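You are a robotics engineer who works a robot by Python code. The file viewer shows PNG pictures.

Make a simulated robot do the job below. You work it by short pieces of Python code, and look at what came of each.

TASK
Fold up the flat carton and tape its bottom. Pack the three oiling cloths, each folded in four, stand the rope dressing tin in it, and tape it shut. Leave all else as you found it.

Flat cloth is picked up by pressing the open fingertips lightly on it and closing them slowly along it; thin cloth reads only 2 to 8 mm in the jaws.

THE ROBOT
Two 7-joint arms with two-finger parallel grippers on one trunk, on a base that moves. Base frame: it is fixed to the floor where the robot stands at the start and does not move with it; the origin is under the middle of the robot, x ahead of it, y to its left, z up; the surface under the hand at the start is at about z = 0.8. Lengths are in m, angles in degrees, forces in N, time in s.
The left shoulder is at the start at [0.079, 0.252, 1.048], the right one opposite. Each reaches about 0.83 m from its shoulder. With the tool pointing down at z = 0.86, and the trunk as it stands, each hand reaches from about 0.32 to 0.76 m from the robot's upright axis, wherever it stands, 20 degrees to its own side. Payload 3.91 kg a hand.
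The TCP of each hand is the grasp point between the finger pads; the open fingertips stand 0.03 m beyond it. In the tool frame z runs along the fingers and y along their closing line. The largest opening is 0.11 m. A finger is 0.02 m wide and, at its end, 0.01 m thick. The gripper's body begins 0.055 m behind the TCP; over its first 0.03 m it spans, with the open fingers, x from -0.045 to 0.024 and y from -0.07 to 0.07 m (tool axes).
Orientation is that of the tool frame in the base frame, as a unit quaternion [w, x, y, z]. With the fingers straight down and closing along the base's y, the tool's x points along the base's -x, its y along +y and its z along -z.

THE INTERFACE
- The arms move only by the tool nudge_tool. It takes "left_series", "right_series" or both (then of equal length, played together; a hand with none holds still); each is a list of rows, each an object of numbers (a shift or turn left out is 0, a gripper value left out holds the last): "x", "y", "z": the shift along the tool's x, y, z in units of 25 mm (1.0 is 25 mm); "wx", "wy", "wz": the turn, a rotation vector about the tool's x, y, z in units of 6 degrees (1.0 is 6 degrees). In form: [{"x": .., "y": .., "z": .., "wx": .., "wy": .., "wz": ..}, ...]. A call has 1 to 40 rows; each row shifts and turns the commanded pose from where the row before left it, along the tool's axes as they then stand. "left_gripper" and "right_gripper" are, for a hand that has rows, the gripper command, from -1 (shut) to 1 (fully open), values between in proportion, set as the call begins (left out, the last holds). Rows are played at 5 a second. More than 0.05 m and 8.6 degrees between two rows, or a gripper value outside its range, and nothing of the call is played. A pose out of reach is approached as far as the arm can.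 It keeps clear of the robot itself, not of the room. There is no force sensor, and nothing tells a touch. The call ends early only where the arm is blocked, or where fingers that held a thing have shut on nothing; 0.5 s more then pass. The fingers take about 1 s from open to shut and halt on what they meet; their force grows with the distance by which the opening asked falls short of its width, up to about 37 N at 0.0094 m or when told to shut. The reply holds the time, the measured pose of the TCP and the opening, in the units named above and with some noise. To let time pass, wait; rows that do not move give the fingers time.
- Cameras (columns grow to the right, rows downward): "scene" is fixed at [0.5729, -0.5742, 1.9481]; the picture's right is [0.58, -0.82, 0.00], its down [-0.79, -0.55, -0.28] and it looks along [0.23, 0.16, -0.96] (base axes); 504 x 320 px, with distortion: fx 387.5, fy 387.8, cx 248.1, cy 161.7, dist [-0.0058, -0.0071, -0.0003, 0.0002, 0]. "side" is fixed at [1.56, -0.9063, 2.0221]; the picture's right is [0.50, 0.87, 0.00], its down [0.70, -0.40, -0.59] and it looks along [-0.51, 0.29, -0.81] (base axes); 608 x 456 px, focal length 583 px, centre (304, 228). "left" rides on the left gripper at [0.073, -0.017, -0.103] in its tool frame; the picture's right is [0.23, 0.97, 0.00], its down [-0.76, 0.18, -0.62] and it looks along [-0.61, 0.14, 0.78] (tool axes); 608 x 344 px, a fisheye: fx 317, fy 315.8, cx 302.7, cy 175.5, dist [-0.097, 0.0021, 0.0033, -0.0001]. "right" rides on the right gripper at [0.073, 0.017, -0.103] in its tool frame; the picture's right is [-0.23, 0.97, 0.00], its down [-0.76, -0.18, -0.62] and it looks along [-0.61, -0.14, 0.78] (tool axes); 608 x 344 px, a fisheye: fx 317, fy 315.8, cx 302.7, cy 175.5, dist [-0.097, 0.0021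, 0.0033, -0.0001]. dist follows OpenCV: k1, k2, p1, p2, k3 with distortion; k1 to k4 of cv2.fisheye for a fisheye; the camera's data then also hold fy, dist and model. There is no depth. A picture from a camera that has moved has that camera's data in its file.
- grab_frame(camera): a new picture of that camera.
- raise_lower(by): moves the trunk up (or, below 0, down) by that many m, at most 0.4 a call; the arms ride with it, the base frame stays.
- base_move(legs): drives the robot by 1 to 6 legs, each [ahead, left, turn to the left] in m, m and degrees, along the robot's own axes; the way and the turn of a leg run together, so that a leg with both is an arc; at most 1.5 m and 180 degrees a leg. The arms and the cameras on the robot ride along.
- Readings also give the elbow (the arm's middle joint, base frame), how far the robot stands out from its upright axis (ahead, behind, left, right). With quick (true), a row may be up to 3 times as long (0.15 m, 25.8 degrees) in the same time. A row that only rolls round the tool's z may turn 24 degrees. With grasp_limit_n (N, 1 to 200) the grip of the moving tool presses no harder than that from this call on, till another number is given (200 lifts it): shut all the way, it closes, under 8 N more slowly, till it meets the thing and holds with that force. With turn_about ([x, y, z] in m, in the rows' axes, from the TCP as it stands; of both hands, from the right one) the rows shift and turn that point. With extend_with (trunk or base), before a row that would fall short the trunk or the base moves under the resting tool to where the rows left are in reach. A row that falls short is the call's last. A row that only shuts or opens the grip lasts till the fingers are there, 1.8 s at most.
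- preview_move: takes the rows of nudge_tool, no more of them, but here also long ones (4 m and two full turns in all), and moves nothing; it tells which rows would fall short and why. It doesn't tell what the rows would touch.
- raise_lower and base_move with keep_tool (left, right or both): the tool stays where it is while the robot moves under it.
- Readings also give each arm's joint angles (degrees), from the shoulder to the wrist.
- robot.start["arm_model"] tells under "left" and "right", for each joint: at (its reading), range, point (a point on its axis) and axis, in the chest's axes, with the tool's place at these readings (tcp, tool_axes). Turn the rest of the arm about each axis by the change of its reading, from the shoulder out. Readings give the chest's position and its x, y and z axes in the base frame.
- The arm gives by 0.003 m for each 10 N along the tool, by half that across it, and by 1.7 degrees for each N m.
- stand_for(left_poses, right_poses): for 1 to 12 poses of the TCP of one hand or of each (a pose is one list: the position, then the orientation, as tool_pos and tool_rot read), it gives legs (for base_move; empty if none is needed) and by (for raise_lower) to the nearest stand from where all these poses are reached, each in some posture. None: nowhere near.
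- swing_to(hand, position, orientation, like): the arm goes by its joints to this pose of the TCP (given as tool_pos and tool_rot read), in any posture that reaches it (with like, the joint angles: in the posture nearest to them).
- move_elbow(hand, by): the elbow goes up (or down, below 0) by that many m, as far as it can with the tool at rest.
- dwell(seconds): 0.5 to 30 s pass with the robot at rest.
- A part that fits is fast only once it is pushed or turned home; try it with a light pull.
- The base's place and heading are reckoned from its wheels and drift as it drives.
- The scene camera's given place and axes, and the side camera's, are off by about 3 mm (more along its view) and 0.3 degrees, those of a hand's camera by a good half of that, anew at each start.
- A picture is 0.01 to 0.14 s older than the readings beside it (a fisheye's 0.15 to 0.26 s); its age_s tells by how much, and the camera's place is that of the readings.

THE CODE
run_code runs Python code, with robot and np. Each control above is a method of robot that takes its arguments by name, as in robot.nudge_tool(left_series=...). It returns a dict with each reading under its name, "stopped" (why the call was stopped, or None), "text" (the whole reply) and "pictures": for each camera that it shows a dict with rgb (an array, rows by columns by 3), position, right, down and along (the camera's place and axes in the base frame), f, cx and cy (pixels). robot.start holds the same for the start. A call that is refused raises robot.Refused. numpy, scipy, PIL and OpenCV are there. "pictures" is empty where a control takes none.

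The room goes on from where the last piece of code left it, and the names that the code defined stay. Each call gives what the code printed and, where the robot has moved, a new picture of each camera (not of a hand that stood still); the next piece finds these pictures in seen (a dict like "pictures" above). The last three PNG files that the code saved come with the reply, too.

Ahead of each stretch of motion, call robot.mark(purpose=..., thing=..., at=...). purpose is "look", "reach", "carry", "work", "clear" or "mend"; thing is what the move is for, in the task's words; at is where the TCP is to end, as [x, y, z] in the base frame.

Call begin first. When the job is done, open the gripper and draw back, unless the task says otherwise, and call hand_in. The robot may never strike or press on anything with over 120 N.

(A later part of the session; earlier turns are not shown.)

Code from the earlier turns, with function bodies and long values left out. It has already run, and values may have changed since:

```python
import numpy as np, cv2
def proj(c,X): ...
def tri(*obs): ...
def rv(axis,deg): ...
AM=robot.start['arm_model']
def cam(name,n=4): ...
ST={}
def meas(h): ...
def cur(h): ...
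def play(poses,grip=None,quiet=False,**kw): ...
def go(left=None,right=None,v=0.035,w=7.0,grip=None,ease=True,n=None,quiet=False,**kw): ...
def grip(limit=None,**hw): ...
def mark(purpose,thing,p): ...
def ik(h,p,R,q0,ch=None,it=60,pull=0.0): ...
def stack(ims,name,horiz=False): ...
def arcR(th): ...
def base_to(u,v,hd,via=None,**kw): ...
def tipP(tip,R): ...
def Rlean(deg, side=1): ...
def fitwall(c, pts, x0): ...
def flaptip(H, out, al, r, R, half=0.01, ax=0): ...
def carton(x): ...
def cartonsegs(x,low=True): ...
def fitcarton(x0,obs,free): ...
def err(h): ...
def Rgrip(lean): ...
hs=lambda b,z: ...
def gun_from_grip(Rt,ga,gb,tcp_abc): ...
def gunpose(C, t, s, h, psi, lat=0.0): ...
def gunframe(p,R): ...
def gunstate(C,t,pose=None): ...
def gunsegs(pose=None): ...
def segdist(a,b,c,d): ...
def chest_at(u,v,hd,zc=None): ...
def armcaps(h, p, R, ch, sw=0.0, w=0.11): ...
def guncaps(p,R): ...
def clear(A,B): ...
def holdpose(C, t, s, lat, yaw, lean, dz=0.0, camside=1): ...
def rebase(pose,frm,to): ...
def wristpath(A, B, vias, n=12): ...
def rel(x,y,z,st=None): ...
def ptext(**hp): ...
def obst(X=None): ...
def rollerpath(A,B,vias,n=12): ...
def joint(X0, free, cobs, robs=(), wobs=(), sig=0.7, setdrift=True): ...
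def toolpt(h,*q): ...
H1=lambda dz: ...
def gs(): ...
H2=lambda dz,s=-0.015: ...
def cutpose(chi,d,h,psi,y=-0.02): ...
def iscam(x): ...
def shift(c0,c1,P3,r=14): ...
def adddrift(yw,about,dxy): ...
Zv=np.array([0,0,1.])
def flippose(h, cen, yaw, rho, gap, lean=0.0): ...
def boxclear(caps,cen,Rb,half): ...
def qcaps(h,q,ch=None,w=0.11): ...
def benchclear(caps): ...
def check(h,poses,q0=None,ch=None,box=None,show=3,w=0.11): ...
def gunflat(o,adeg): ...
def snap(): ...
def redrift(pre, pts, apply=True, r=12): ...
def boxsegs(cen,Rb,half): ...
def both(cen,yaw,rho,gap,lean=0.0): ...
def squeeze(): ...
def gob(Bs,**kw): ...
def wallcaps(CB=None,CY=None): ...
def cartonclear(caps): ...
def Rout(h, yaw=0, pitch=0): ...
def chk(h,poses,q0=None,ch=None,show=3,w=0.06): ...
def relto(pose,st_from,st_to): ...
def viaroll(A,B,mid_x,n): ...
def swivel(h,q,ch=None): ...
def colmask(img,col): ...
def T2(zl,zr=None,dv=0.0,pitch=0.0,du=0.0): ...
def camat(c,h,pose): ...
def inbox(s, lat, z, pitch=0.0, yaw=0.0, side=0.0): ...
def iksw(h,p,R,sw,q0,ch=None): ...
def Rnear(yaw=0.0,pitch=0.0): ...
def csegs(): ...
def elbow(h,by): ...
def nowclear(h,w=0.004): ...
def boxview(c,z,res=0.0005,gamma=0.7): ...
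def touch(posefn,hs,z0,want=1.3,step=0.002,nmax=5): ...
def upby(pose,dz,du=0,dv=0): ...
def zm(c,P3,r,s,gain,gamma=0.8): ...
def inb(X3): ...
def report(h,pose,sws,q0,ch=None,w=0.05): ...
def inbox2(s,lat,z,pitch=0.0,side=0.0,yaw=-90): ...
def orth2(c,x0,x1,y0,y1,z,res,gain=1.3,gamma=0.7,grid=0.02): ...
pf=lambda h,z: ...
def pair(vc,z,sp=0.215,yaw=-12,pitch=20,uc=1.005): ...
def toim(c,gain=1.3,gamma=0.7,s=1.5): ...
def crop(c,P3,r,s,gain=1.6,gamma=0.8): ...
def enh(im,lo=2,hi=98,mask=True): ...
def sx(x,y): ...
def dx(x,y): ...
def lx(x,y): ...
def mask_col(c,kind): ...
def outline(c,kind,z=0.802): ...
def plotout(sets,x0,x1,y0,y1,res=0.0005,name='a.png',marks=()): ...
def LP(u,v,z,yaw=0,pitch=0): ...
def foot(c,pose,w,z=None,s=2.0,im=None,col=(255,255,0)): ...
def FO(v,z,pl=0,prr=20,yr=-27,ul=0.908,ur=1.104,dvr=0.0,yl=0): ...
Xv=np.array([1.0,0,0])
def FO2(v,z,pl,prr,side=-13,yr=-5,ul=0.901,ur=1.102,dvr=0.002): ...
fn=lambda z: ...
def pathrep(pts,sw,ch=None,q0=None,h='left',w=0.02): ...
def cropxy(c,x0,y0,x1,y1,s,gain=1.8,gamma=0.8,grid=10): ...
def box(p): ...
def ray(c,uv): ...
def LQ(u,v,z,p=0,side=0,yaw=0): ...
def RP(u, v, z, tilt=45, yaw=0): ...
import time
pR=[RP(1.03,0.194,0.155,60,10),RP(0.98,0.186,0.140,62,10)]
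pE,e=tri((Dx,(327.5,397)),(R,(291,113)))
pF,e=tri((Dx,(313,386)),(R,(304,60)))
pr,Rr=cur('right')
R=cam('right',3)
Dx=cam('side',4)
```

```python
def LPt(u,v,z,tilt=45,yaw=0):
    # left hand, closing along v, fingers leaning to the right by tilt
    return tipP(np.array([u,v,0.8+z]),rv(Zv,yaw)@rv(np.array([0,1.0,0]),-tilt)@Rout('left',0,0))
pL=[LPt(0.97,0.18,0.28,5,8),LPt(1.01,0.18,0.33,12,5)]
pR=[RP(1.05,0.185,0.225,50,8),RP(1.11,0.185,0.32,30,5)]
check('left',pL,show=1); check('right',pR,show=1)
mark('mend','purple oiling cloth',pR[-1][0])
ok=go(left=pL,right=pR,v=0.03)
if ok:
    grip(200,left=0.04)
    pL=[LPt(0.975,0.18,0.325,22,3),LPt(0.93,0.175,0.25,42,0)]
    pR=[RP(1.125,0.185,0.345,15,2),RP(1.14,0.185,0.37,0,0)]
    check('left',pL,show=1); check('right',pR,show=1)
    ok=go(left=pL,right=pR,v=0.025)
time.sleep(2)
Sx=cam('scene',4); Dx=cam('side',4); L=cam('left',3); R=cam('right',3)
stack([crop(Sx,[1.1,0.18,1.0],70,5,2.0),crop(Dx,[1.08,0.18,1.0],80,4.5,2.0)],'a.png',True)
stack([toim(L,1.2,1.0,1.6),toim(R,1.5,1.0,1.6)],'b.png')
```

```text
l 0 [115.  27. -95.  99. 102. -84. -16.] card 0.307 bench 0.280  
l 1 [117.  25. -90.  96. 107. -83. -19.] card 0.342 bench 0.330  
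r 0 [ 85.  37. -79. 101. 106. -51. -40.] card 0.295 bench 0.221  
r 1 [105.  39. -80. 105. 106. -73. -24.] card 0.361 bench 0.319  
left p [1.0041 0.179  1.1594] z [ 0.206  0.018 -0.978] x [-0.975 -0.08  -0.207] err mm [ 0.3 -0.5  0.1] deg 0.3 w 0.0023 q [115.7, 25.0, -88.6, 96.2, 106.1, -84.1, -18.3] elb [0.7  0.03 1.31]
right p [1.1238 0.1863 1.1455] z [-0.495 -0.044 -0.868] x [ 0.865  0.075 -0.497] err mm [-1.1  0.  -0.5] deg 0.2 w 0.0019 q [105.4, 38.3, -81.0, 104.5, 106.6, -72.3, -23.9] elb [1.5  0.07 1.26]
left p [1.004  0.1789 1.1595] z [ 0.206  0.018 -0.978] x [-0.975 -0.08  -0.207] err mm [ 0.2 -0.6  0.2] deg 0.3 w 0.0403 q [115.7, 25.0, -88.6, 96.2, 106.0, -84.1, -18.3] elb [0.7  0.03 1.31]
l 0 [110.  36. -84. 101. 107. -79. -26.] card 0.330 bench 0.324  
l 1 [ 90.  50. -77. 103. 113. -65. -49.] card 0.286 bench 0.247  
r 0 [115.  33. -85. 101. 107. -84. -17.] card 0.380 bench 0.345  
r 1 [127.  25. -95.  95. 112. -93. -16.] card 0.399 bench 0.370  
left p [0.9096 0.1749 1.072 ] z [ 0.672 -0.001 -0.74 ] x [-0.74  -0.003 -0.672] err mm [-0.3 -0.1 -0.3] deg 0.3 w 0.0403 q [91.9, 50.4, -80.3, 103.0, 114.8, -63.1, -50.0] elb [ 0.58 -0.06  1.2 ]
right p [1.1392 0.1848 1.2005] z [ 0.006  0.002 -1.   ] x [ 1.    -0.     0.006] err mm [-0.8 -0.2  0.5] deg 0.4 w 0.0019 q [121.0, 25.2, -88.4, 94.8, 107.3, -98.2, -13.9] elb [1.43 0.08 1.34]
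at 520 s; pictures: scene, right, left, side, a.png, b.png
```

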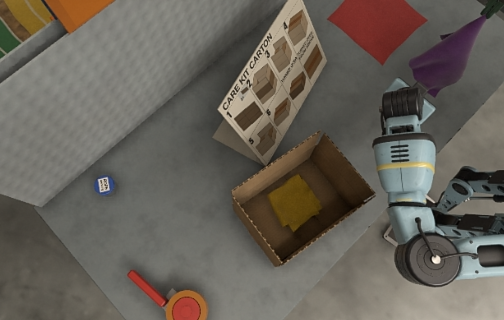

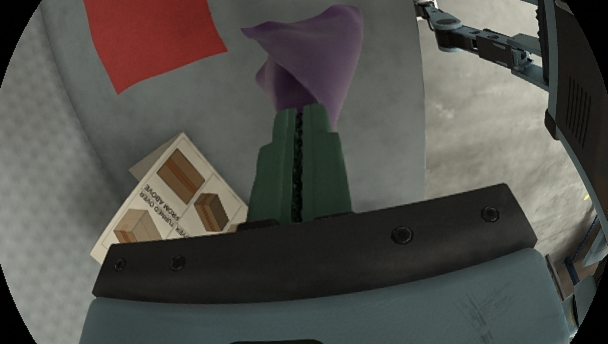

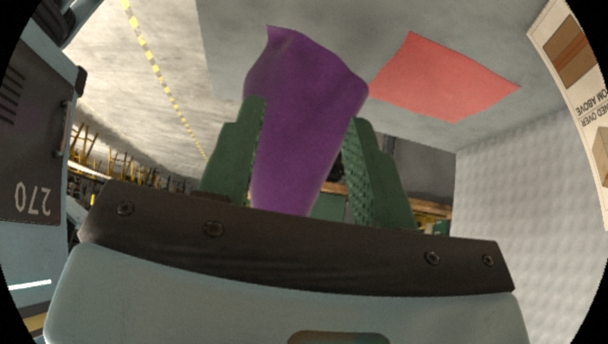

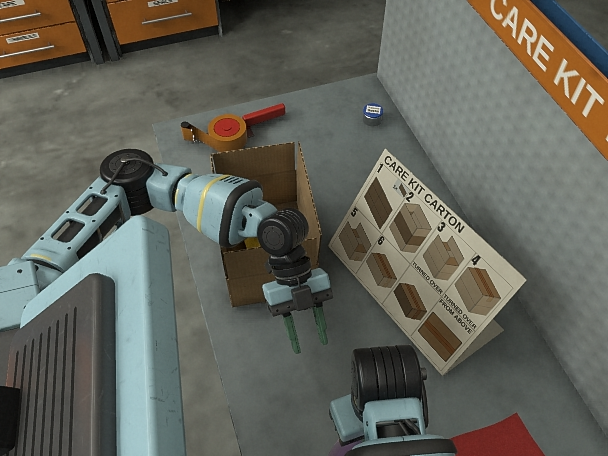

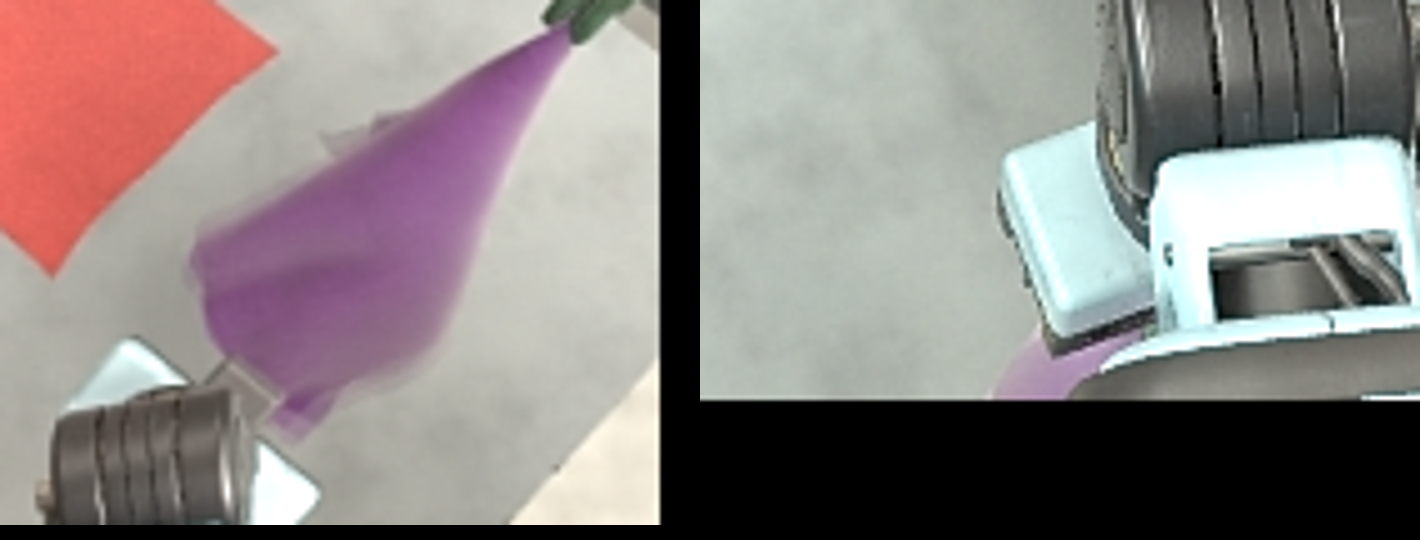

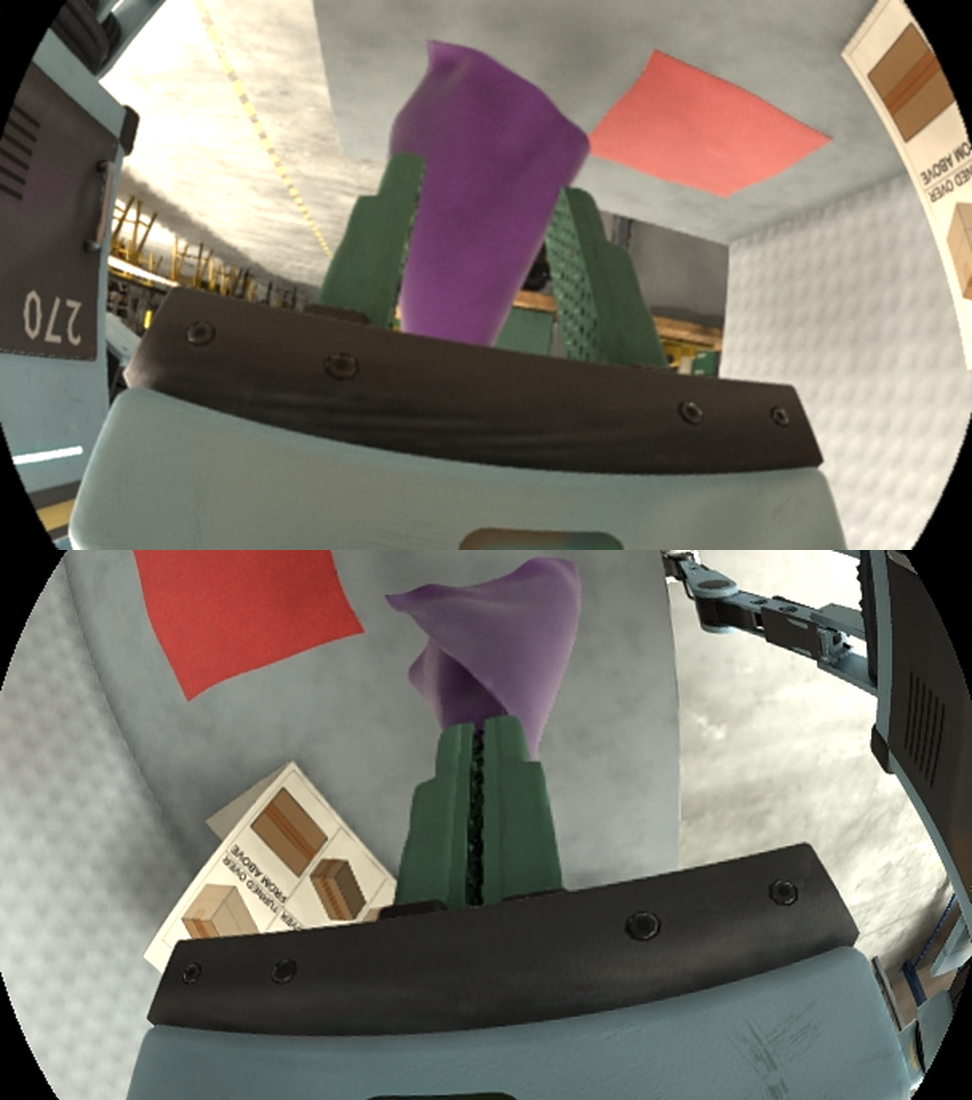

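```python
time.sleep(2.2)
Sx=cam('scene',2); L=cam('left',2); R=cam('right',2)
stack([cropxy(Sx,395,0,495,110,7,2.0),cropxy(R,225,0,385,150,5,2.0,0.7)],'a.png',True)
cropxy(L,220,10,400,220,4,2.0,0.7).save('b.png')
```

```text
at 520 s; pictures: a.png, b.png
```

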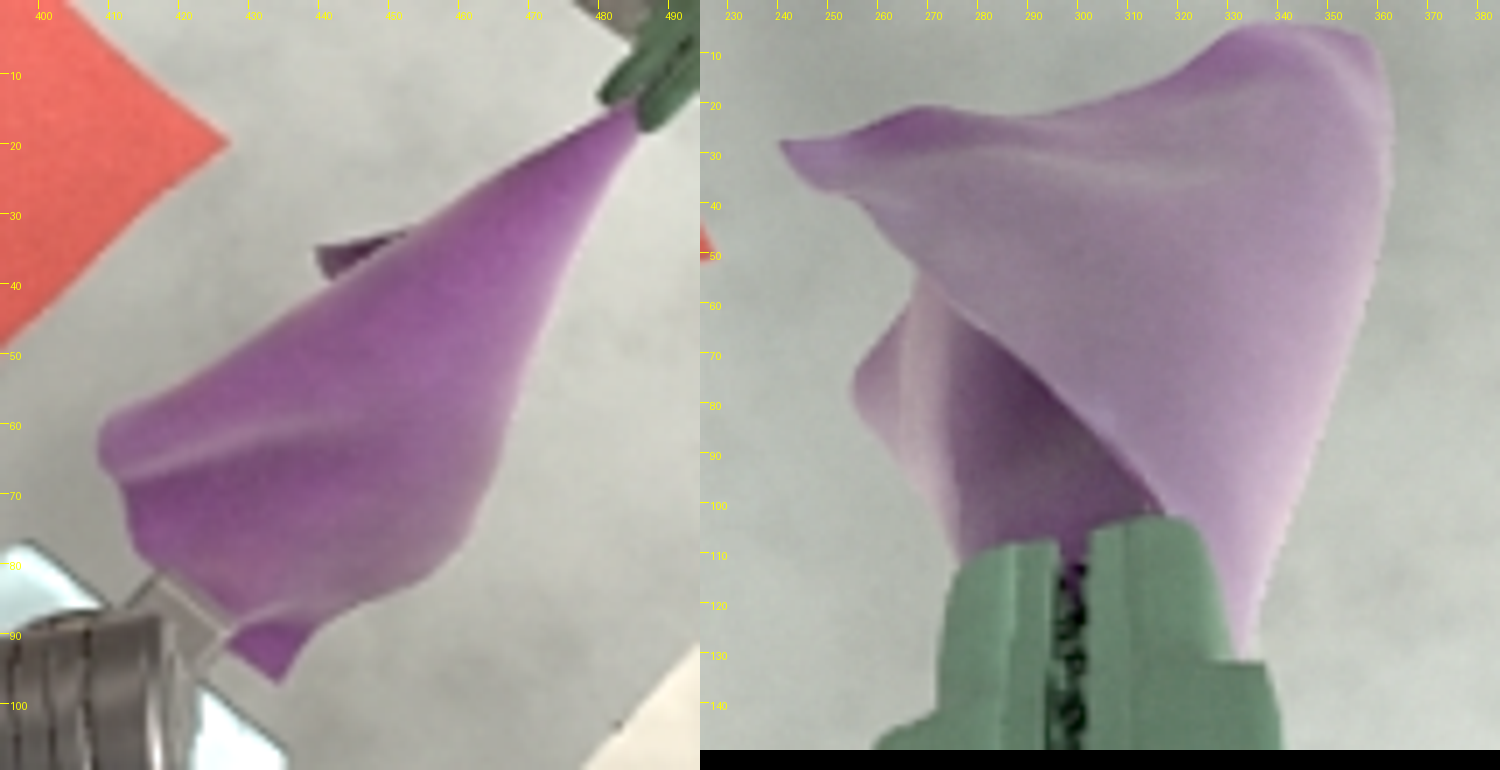

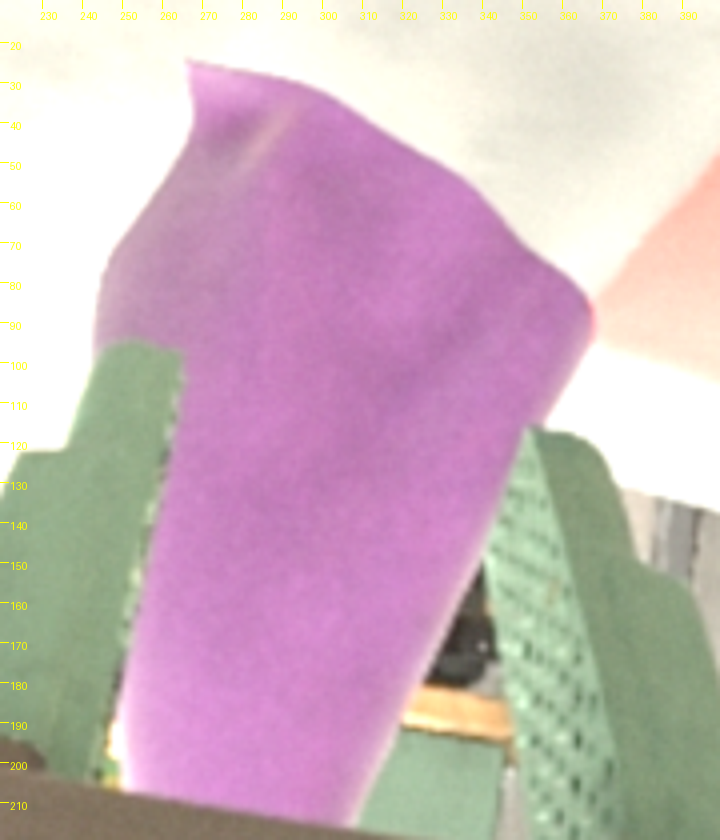

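```python
pG,e=tri((Sx,(440,35)),(R,(241,28))); pr,Rr=meas('right'); tipR=pr+0.03*Rr[:,2]; print(pG,e,pG-tipR)
pB,e=tri((Sx,(434,97)),(L,(266,24))); print(pB,e,pB-tipR)
print(ST["right joints allow a turn about the tool's z of"])
pR=[RP(1.14,0.17,0.37,0,50),RP(1.14,0.15,0.37,0,100)]
check('right',pR,show=1)
```

```text
[1.1697 0.241  0.9943] 0.00026269402116478103 [ 0.0304  0.0561 -0.1762]
[1.0869 0.1307 0.8794] 0.0008700272376563909 [-0.0525 -0.0541 -0.2911]
[210.0, -160.0]
r 0 [123.  26. -91.  98. 110. -96. -62.] card 0.410 bench 0.370  
r 1 [ 125.   27.  -91.  103.  111.  -94. -109.] card 0.465 bench 0.370
at 520 s; pictures: none, as the robot has not moved
```

```python
pR=[RP(1.14,0.17,0.37,0,50),RP(1.14,0.15,0.37,0,100)]
pL=[LPt(0.96,0.172,0.235,50,0),LPt(1.0,0.168,0.22,55,0)]
check('left',pL+[LPt(1.1,0.17,0.195,55,0)],show=1)
ok=go(left=pL,right=pR,v=0.02,w=5)
time.sleep(2.2)
Sx=cam('scene',2); Dx=cam('side',2); L=cam('left',2); R=cam('right',2)
stack([cropxy(Sx,395,0,504,120,6,2.0),cropxy(R,205,0,405,150,4,2.0,0.7)],'a.png',True)
cropxy(L,200,0,420,220,4,1.5,0.7).save('b.png')
```

```text
l 0 [ 85.  49. -77. 103. 116. -57. -53.] card 0.284 bench 0.231  
l 1 [ 79.  45. -75. 103. 115. -52. -54.] card 0.283 bench 0.216  
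l 2 [ 80.  31. -81.  99. 105. -44. -43.] card 0.294 bench 0.191  
left p [0.9758 0.1672 1.0373] z [ 0.818  0.002 -0.575] x [-0.575 -0.    -0.818] err mm [ 0.4 -0.8  0.1] deg 0.2 w 0.0403 q [82.5, 45.7, -79.1, 103.5, 117.3, -49.9, -54.5] elb [ 0.6  -0.05  1.16]
right p [1.1382 0.1497 1.2003] z [ 0.006  0.001 -1.   ] x [-0.174  0.985 -0.   ] err mm [-1.8 -0.3  0.3] deg 0.3 w 0.0015 q [117.4, 26.3, -81.7, 102.3, 106.2, -101.7, -106.5] elb [1.43 0.09 1.32]
at 527 s; pictures: scene, right, left, side, a.png, b.png
```

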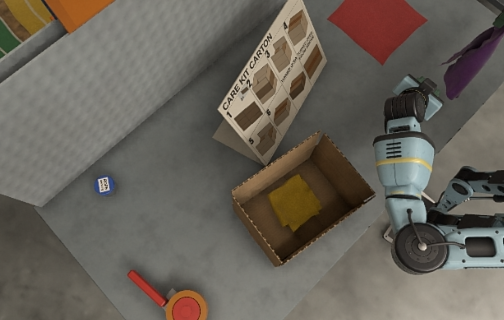

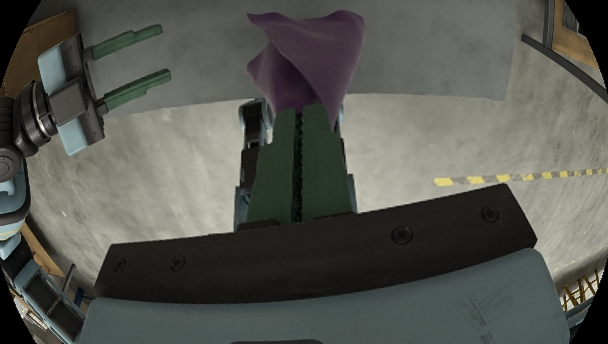

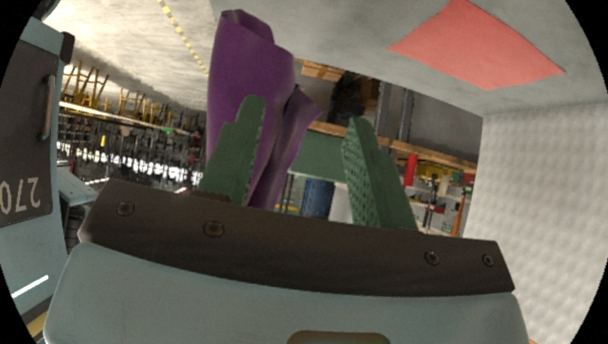

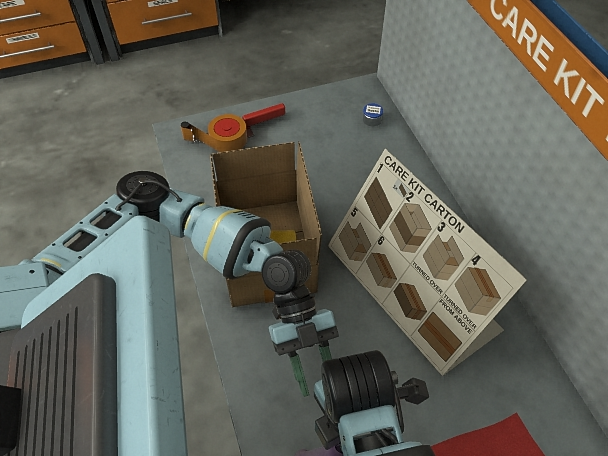

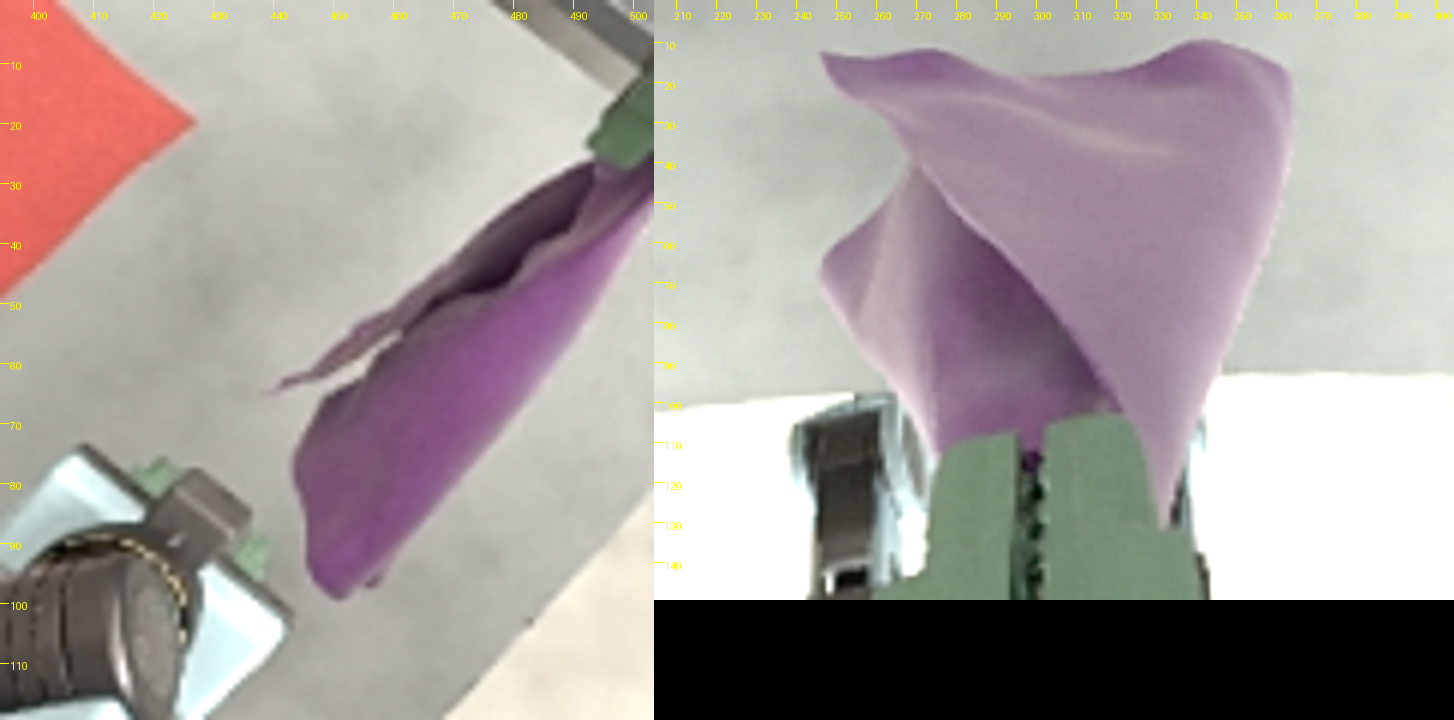

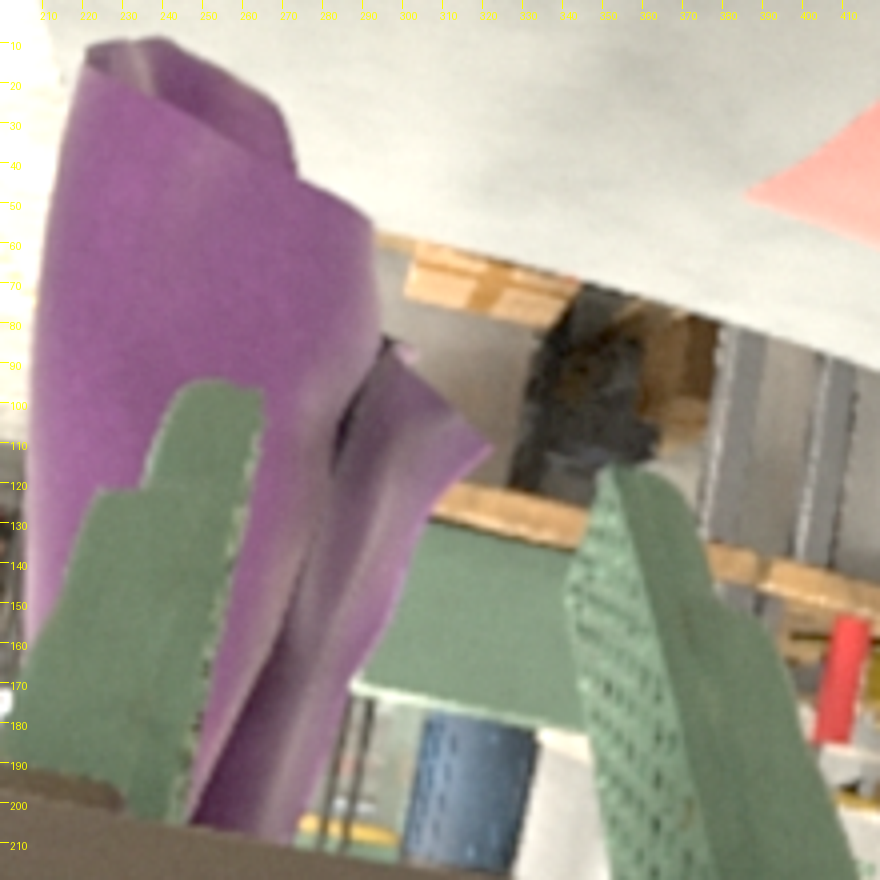

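```python
print(tri((Sx,(438.5,65)),(R,(246,13)),(L,(322,111))), tri((R,(246,13)),(L,(322,111))), tri((Sx,(438.5,65)),(L,(322,111))))
print('edge up',tri((R,(268,38)),(L,(296,152))),'bottom',tri((R,(272,11)),(L,(300,90))))
for i in range(5):
    Lq=cam('left',1); m=mask_col(Lq,'purple')[80:140,280:345]
    ys,xs=np.nonzero(m); k=np.argmax(xs); print(xs[k]+280,ys[k]+80); time.sleep(0.25)
```

```text
(array([1.0868, 0.1864, 0.9979]), np.float64(0.0034614799337126653)) (array([1.0863, 0.1875, 0.9975]), np.float64(0.002201635765578229)) (array([1.0873, 0.1869, 0.9975]), np.float64(0.002978107242092608))
edge up (array([1.1093, 0.1712, 1.0331]), np.float64(0.00748701857075664)) bottom (array([1.1107, 0.177 , 0.9784]), np.float64(0.004916527770545906))
321 110
340 83
321 111
321 111
321 111
at 527 s; pictures: none, as the robot has not moved
```

```python
pL=[LPt(1.055,0.197,0.215,62,-18),LPt(1.085,0.187,0.207,65,-22),LPt(1.105,0.179,0.199,65,-22)]
check('left',pL,show=1)
mark('mend','purple oiling cloth',pL[-1][0])
ok=go(left=pL,v=0.018,grip={'left':0.032})
Sx=cam('scene',2); L=cam('left',2); R=cam('right',2)
stack([cropxy(Sx,395,0,504,120,6,2.0),cropxy(R,155,0,355,150,4,2.0,0.7)],'a.png',True)
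cropxy(L,200,0,420,220,4,1.5,0.7).save('b.png')
```

```text
l 0 [ 78.  26. -70.  77. 125. -71. -76.] card 0.237 bench 0.194  
l 1 [ 74.  21. -66.  73. 124. -75. -78.] card 0.232 bench 0.178  
l 2 [ 72.  19. -65.  74. 120. -73. -77.] card 0.239 bench 0.170  
left p [1.0803 0.1879 1.011 ] z [ 0.842 -0.337 -0.421] x [-0.392  0.156 -0.907] err mm [ 0.6 -1.3 -0.7] deg 0.2 w 0.0323 q [77.3, 20.7, -74.7, 74.4, 129.2, -68.1, -80.3] elb [0.72 0.02 1.11]
at 532 s; pictures: scene, left, side, a.png, b.png
```

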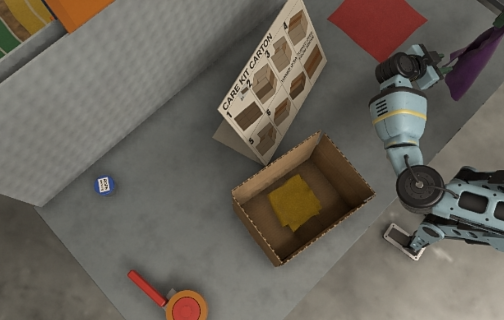

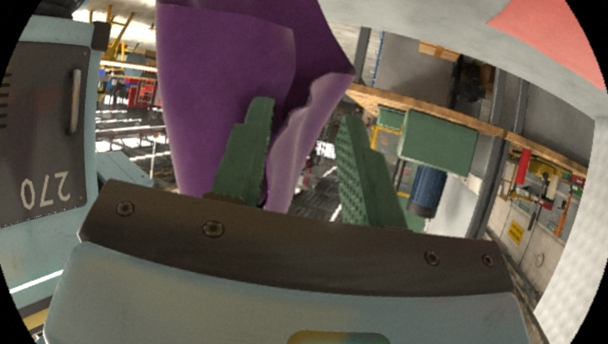

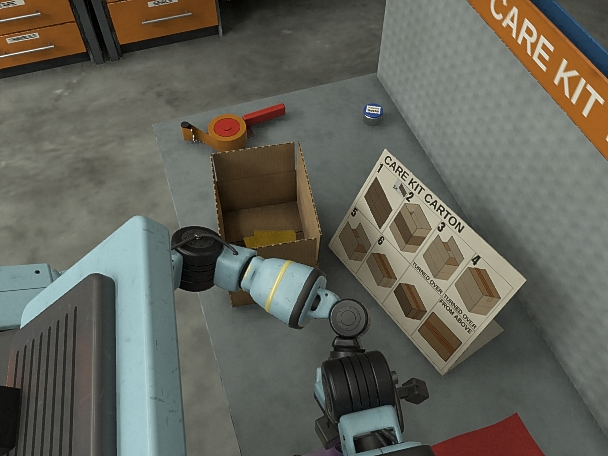

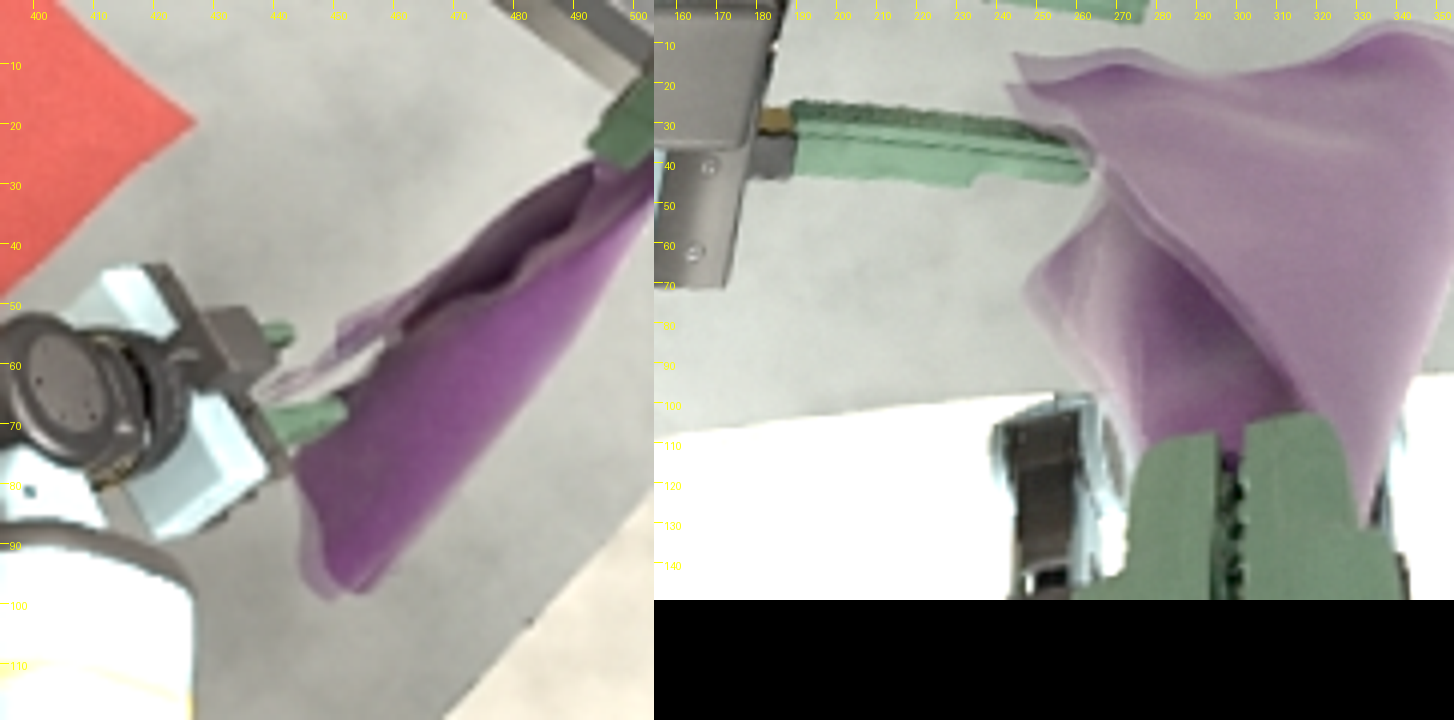

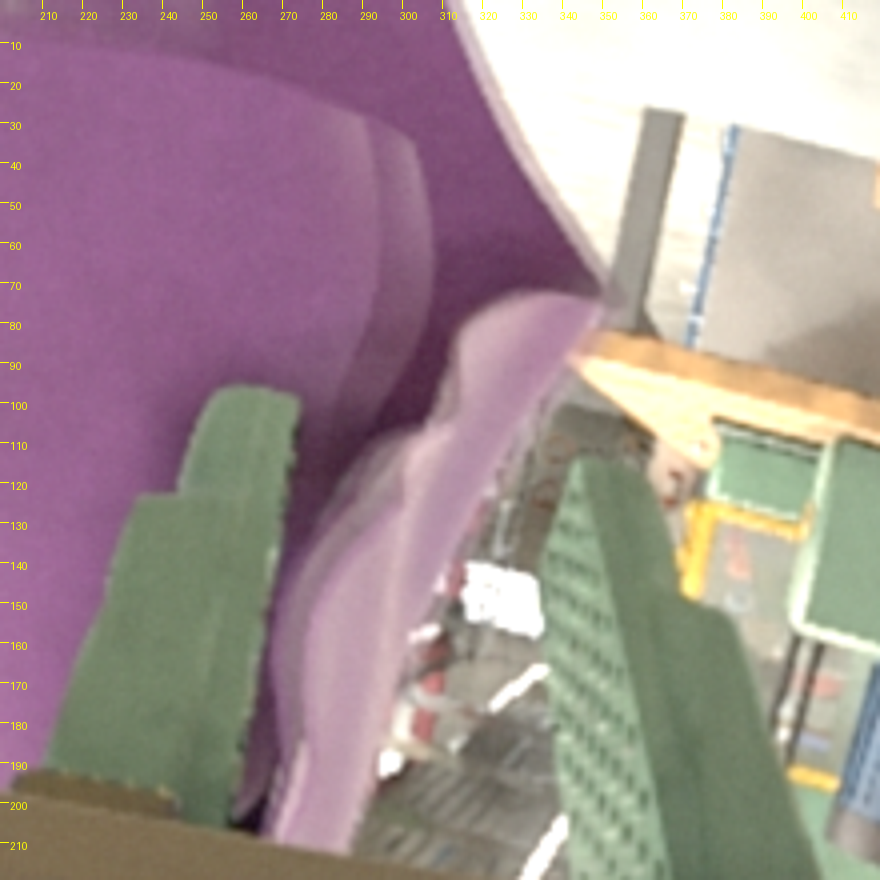

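```python
grip(200,left=0.0)
if ST['left_width']>0.0008:
    pL=[LPt(1.04,0.20,0.225,52,-15),LPt(0.965,0.21,0.28,32,-5),LPt(0.915,0.215,0.33,12,0)]
    pR=[RP(1.14,0.165,0.37,0,100),RP(1.135,0.195,0.35,0,100),RP(1.125,0.215,0.33,0,100)]
    check('left',pL,show=1); check('right',pR,show=1)
    print([round(np.linalg.norm((a[0]+0.03*a[1][:,2])-(b[0]+0.03*b[1][:,2])),3) for a,b in zip(pL,pR)])
    ok=go(left=pL,right=pR,v=0.02)
    time.sleep(2)
Sx=cam('scene',2); Dx=cam('side',2); L=cam('left',2); R=cam('right',2)
stack([crop(Sx,[1.02,0.2,1.0],70,5,2.0),crop(Dx,[1.0,0.2,1.0],80,4.5,2.0)],'a.png',True)
stack([toim(L,1.2,1.0,1.6),toim(R,1.5,1.0,1.6)],'b.png')
```

```text
left p [1.0798 0.1882 1.0111] z [ 0.842 -0.339 -0.42 ] x [-0.39   0.154 -0.908] err mm [-0.  -1.  -0.6] deg 0.3 w 0.0019 q [77.3, 20.7, -74.6, 74.5, 129.2, -68.1, -80.3] elb [0.72 0.02 1.11]
l 0 [ 86.  30. -78.  83. 122. -67. -68.] card 0.260 bench 0.221  
l 1 [102.  37. -84.  92. 113. -73. -48.] card 0.282 bench 0.278  
l 2 [116.  34. -91.  90. 109. -87. -38.] card 0.290 bench 0.330  
r 0 [ 124.   27.  -91.   99.  110.  -95. -111.] card 0.452 bench 0.370  
r 1 [ 124.   24.  -96.   94.  110.  -92. -116.] card 0.416 bench 0.350  
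r 2 [ 122.   22.  -99.   89.  108.  -89. -119.] card 0.387 bench 0.330  
[np.float64(0.18), np.float64(0.184), np.float64(0.21)]
left p [0.914  0.2131 1.1588] z [ 0.216 -0.002 -0.976] x [-0.976  0.003 -0.216] err mm [ 5.2 -1.9 -0.5] deg 0.5 w 0.0019 q [113.9, 33.8, -88.5, 90.5, 107.3, -88.0, -37.4] elb [0.65 0.   1.3 ]
right p [1.1186 0.2147 1.1615] z [-0.021  0.005 -1.   ] x [-0.17   0.985  0.009] err mm [-6.4 -0.3  1.5] deg 1.3 w 0.0015 q [113.1, 21.6, -85.4, 88.8, 99.8, -97.4, -116.4] elb [1.4 0.1 1.3]
at 540 s; pictures: scene, right, left, side, a.png, b.png
```

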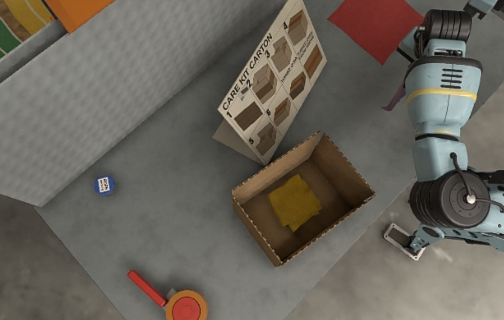

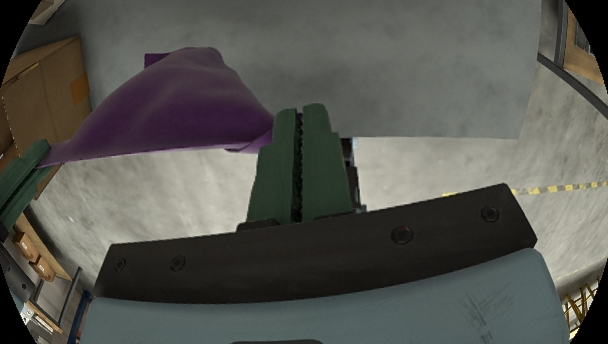

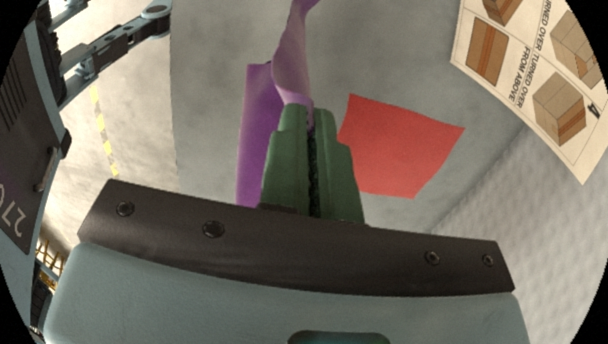

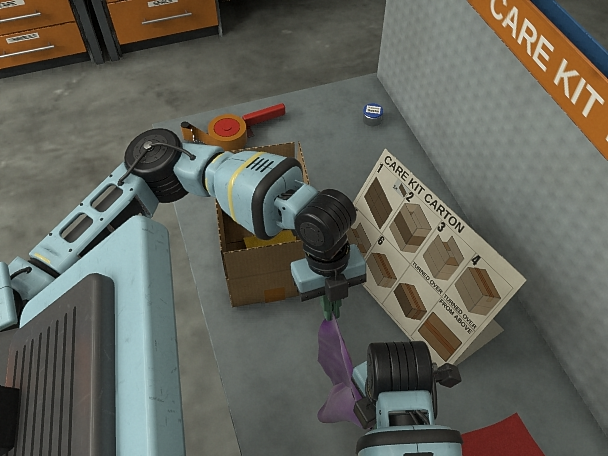

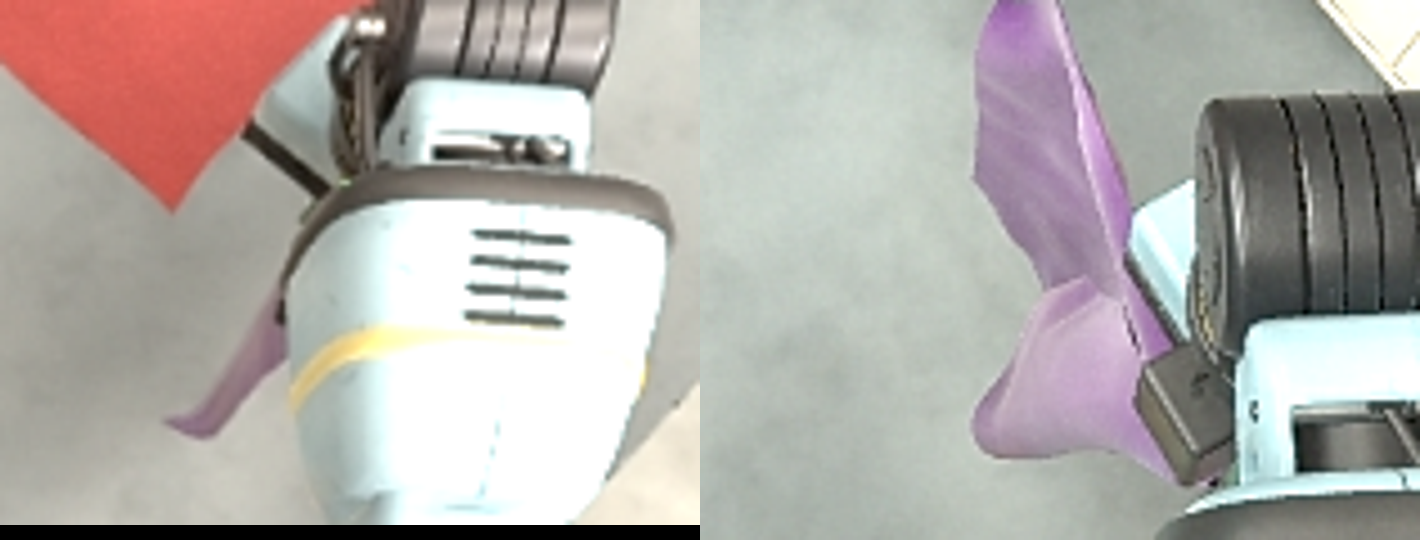

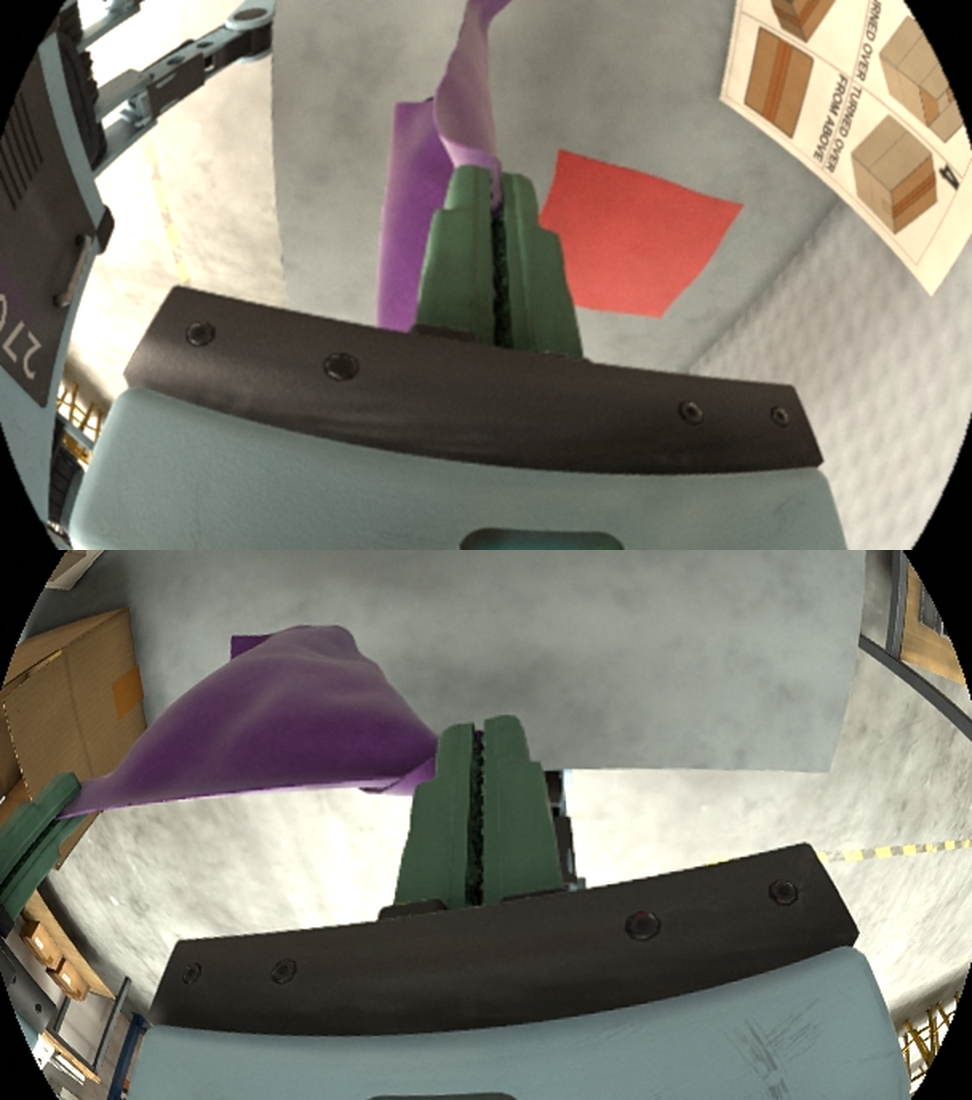

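```python
print(ST["right joints allow a turn about the tool's z of"], AM['right'] if False else '')
Yv=np.array([0,1.0,0])
def RW(u,v,z,yaw,tilt,p=0):
    return tipP(np.array([u,v,0.8+z]),rv(Xv,p)@rv(Yv,tilt)@Rout('right',yaw,0))
q=np.array(ST['right_joint angles'])
for yaw,tilt,p in [(130,20,0),(150,30,0),(150,45,0),(160,45,15),(170,45,25),(150,45,25),(180,45,30)]:
    ps=[RW(1.11,0.215,0.33,100+(yaw-100)*f,tilt*f,p*f) for f in (0.33,0.66,1)]+[RW(1.11,0.13,0.12,yaw,tilt,p),RW(1.11,0.25,0.02,yaw,tilt,p)]
    qq=q; out=[]
    for P_ in ps:
        r=ik('right',P_[0],P_[1],qq); qq=r[0]; out.append((np.round(qq).astype(int).tolist(),np.round(r[1:],3).tolist()))
    print(yaw,tilt,p,out[2:])
print([j['range'] for j in robot.start['arm_model']['right']['joints']] if 'joints' in robot.start['arm_model']['right'] else robot.start['arm_model']['right'].keys())
```

```text
[310.0, -50.0] 
130 20 0 [([99, 29, -69, 96, 95, -91, -148], [0.0]), ([74, 35, -76, 114, 71, -76, -141], [0.0]), ([80, 25, -92, 76, 84, -58, -165], [0.0])]
150 30 0 [([90, 32, -58, 99, 93, -88, -170], [0.0]), ([64, 39, -68, 115, 71, -70, -167], [0.0]), ([76, 29, -88, 77, 90, -51, -170], [0.125])]
150 45 0 [([73, 31, -40, 103, 90, -86, -170], [0.026]), ([89, 47, -104, 115, 90, -30, -170], [0.033]), ([57, 29, -60, 75, 90, -56, -170], [0.216])]
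160 45 15 [([87, 44, -63, 113, 90, -62, -170], [0.088]), ([82, 50, -99, 122, 57, -30, -170], [0.0]), ([103, 21, -145, 84, 59, 14, -150], [0.0])]
170 45 25 [([118, 49, -103, 119, 90, -34, -170], [0.119]), ([83, 50, -104, 126, 32, -29, -164], [0.0]), ([89, 34, -122, 89, 40, -2, -166], [0.0])]
150 45 25 [([116, 49, -101, 118, 90, -36, -170], [0.018]), ([75, 51, -94, 126, 38, -33, -154], [0.0]), ([89, 34, -121, 89, 51, -2, -158], [0.0])]
180 45 30 [([151, 32, -145, 121, 69, -1, -170], [0.006]), ([85, 50, -109, 127, 18, -30, -165], [0.0]), ([84, 36, -114, 91, 20, -6, -165], [0.0])]
dict_keys(['at', 'range', 'point', 'axis', 'slides', 'tcp', 'tool_axes'])
at 540 s; pictures: none, as the robot has not moved
```

```python
pR=[RW(1.112,0.215,0.33,108,4),RW(1.112,0.215,0.33,140,25)]
pL=[LPt(0.921,0.215,0.33,14,0),LPt(0.921,0.215,0.33,25,0)]
ok=go(left=pL,right=pR,v=0.02,w=6)
time.sleep(2)
Sx=cam('scene',2); Dx=cam('side',2); L=cam('left',2); R=cam('right',2)
stack([crop(Sx,[1.02,0.2,1.0],70,5,2.0),crop(Dx,[1.0,0.2,1.0],80,4.5,2.0)],'a.png',True)
stack([toim(L,1.2,1.0,1.6),toim(R,1.5,1.0,1.6)],'b.png')
```

```text
left p [0.911  0.2136 1.1565] z [ 0.423 -0.004 -0.906] x [-0.906  0.003 -0.423] err mm [ 2.6 -1.4 -0.7] deg 0.3 w 0.0019 q [109.6, 39.1, -85.0, 91.6, 112.6, -80.7, -42.2] elb [ 0.63 -0.01  1.28]
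right p [1.1201 0.2153 1.1581] z [-0.428  0.003 -0.904] x [-0.691  0.643  0.33 ] err mm [-4.6  0.3  0.9] deg 0.4 w 0.0015 q [102.7, 33.2, -74.8, 97.7, 100.6, -81.2, -159.6] elb [1.47 0.08 1.25]
at 543 s; pictures: scene, right, left, side, a.png, b.png
```

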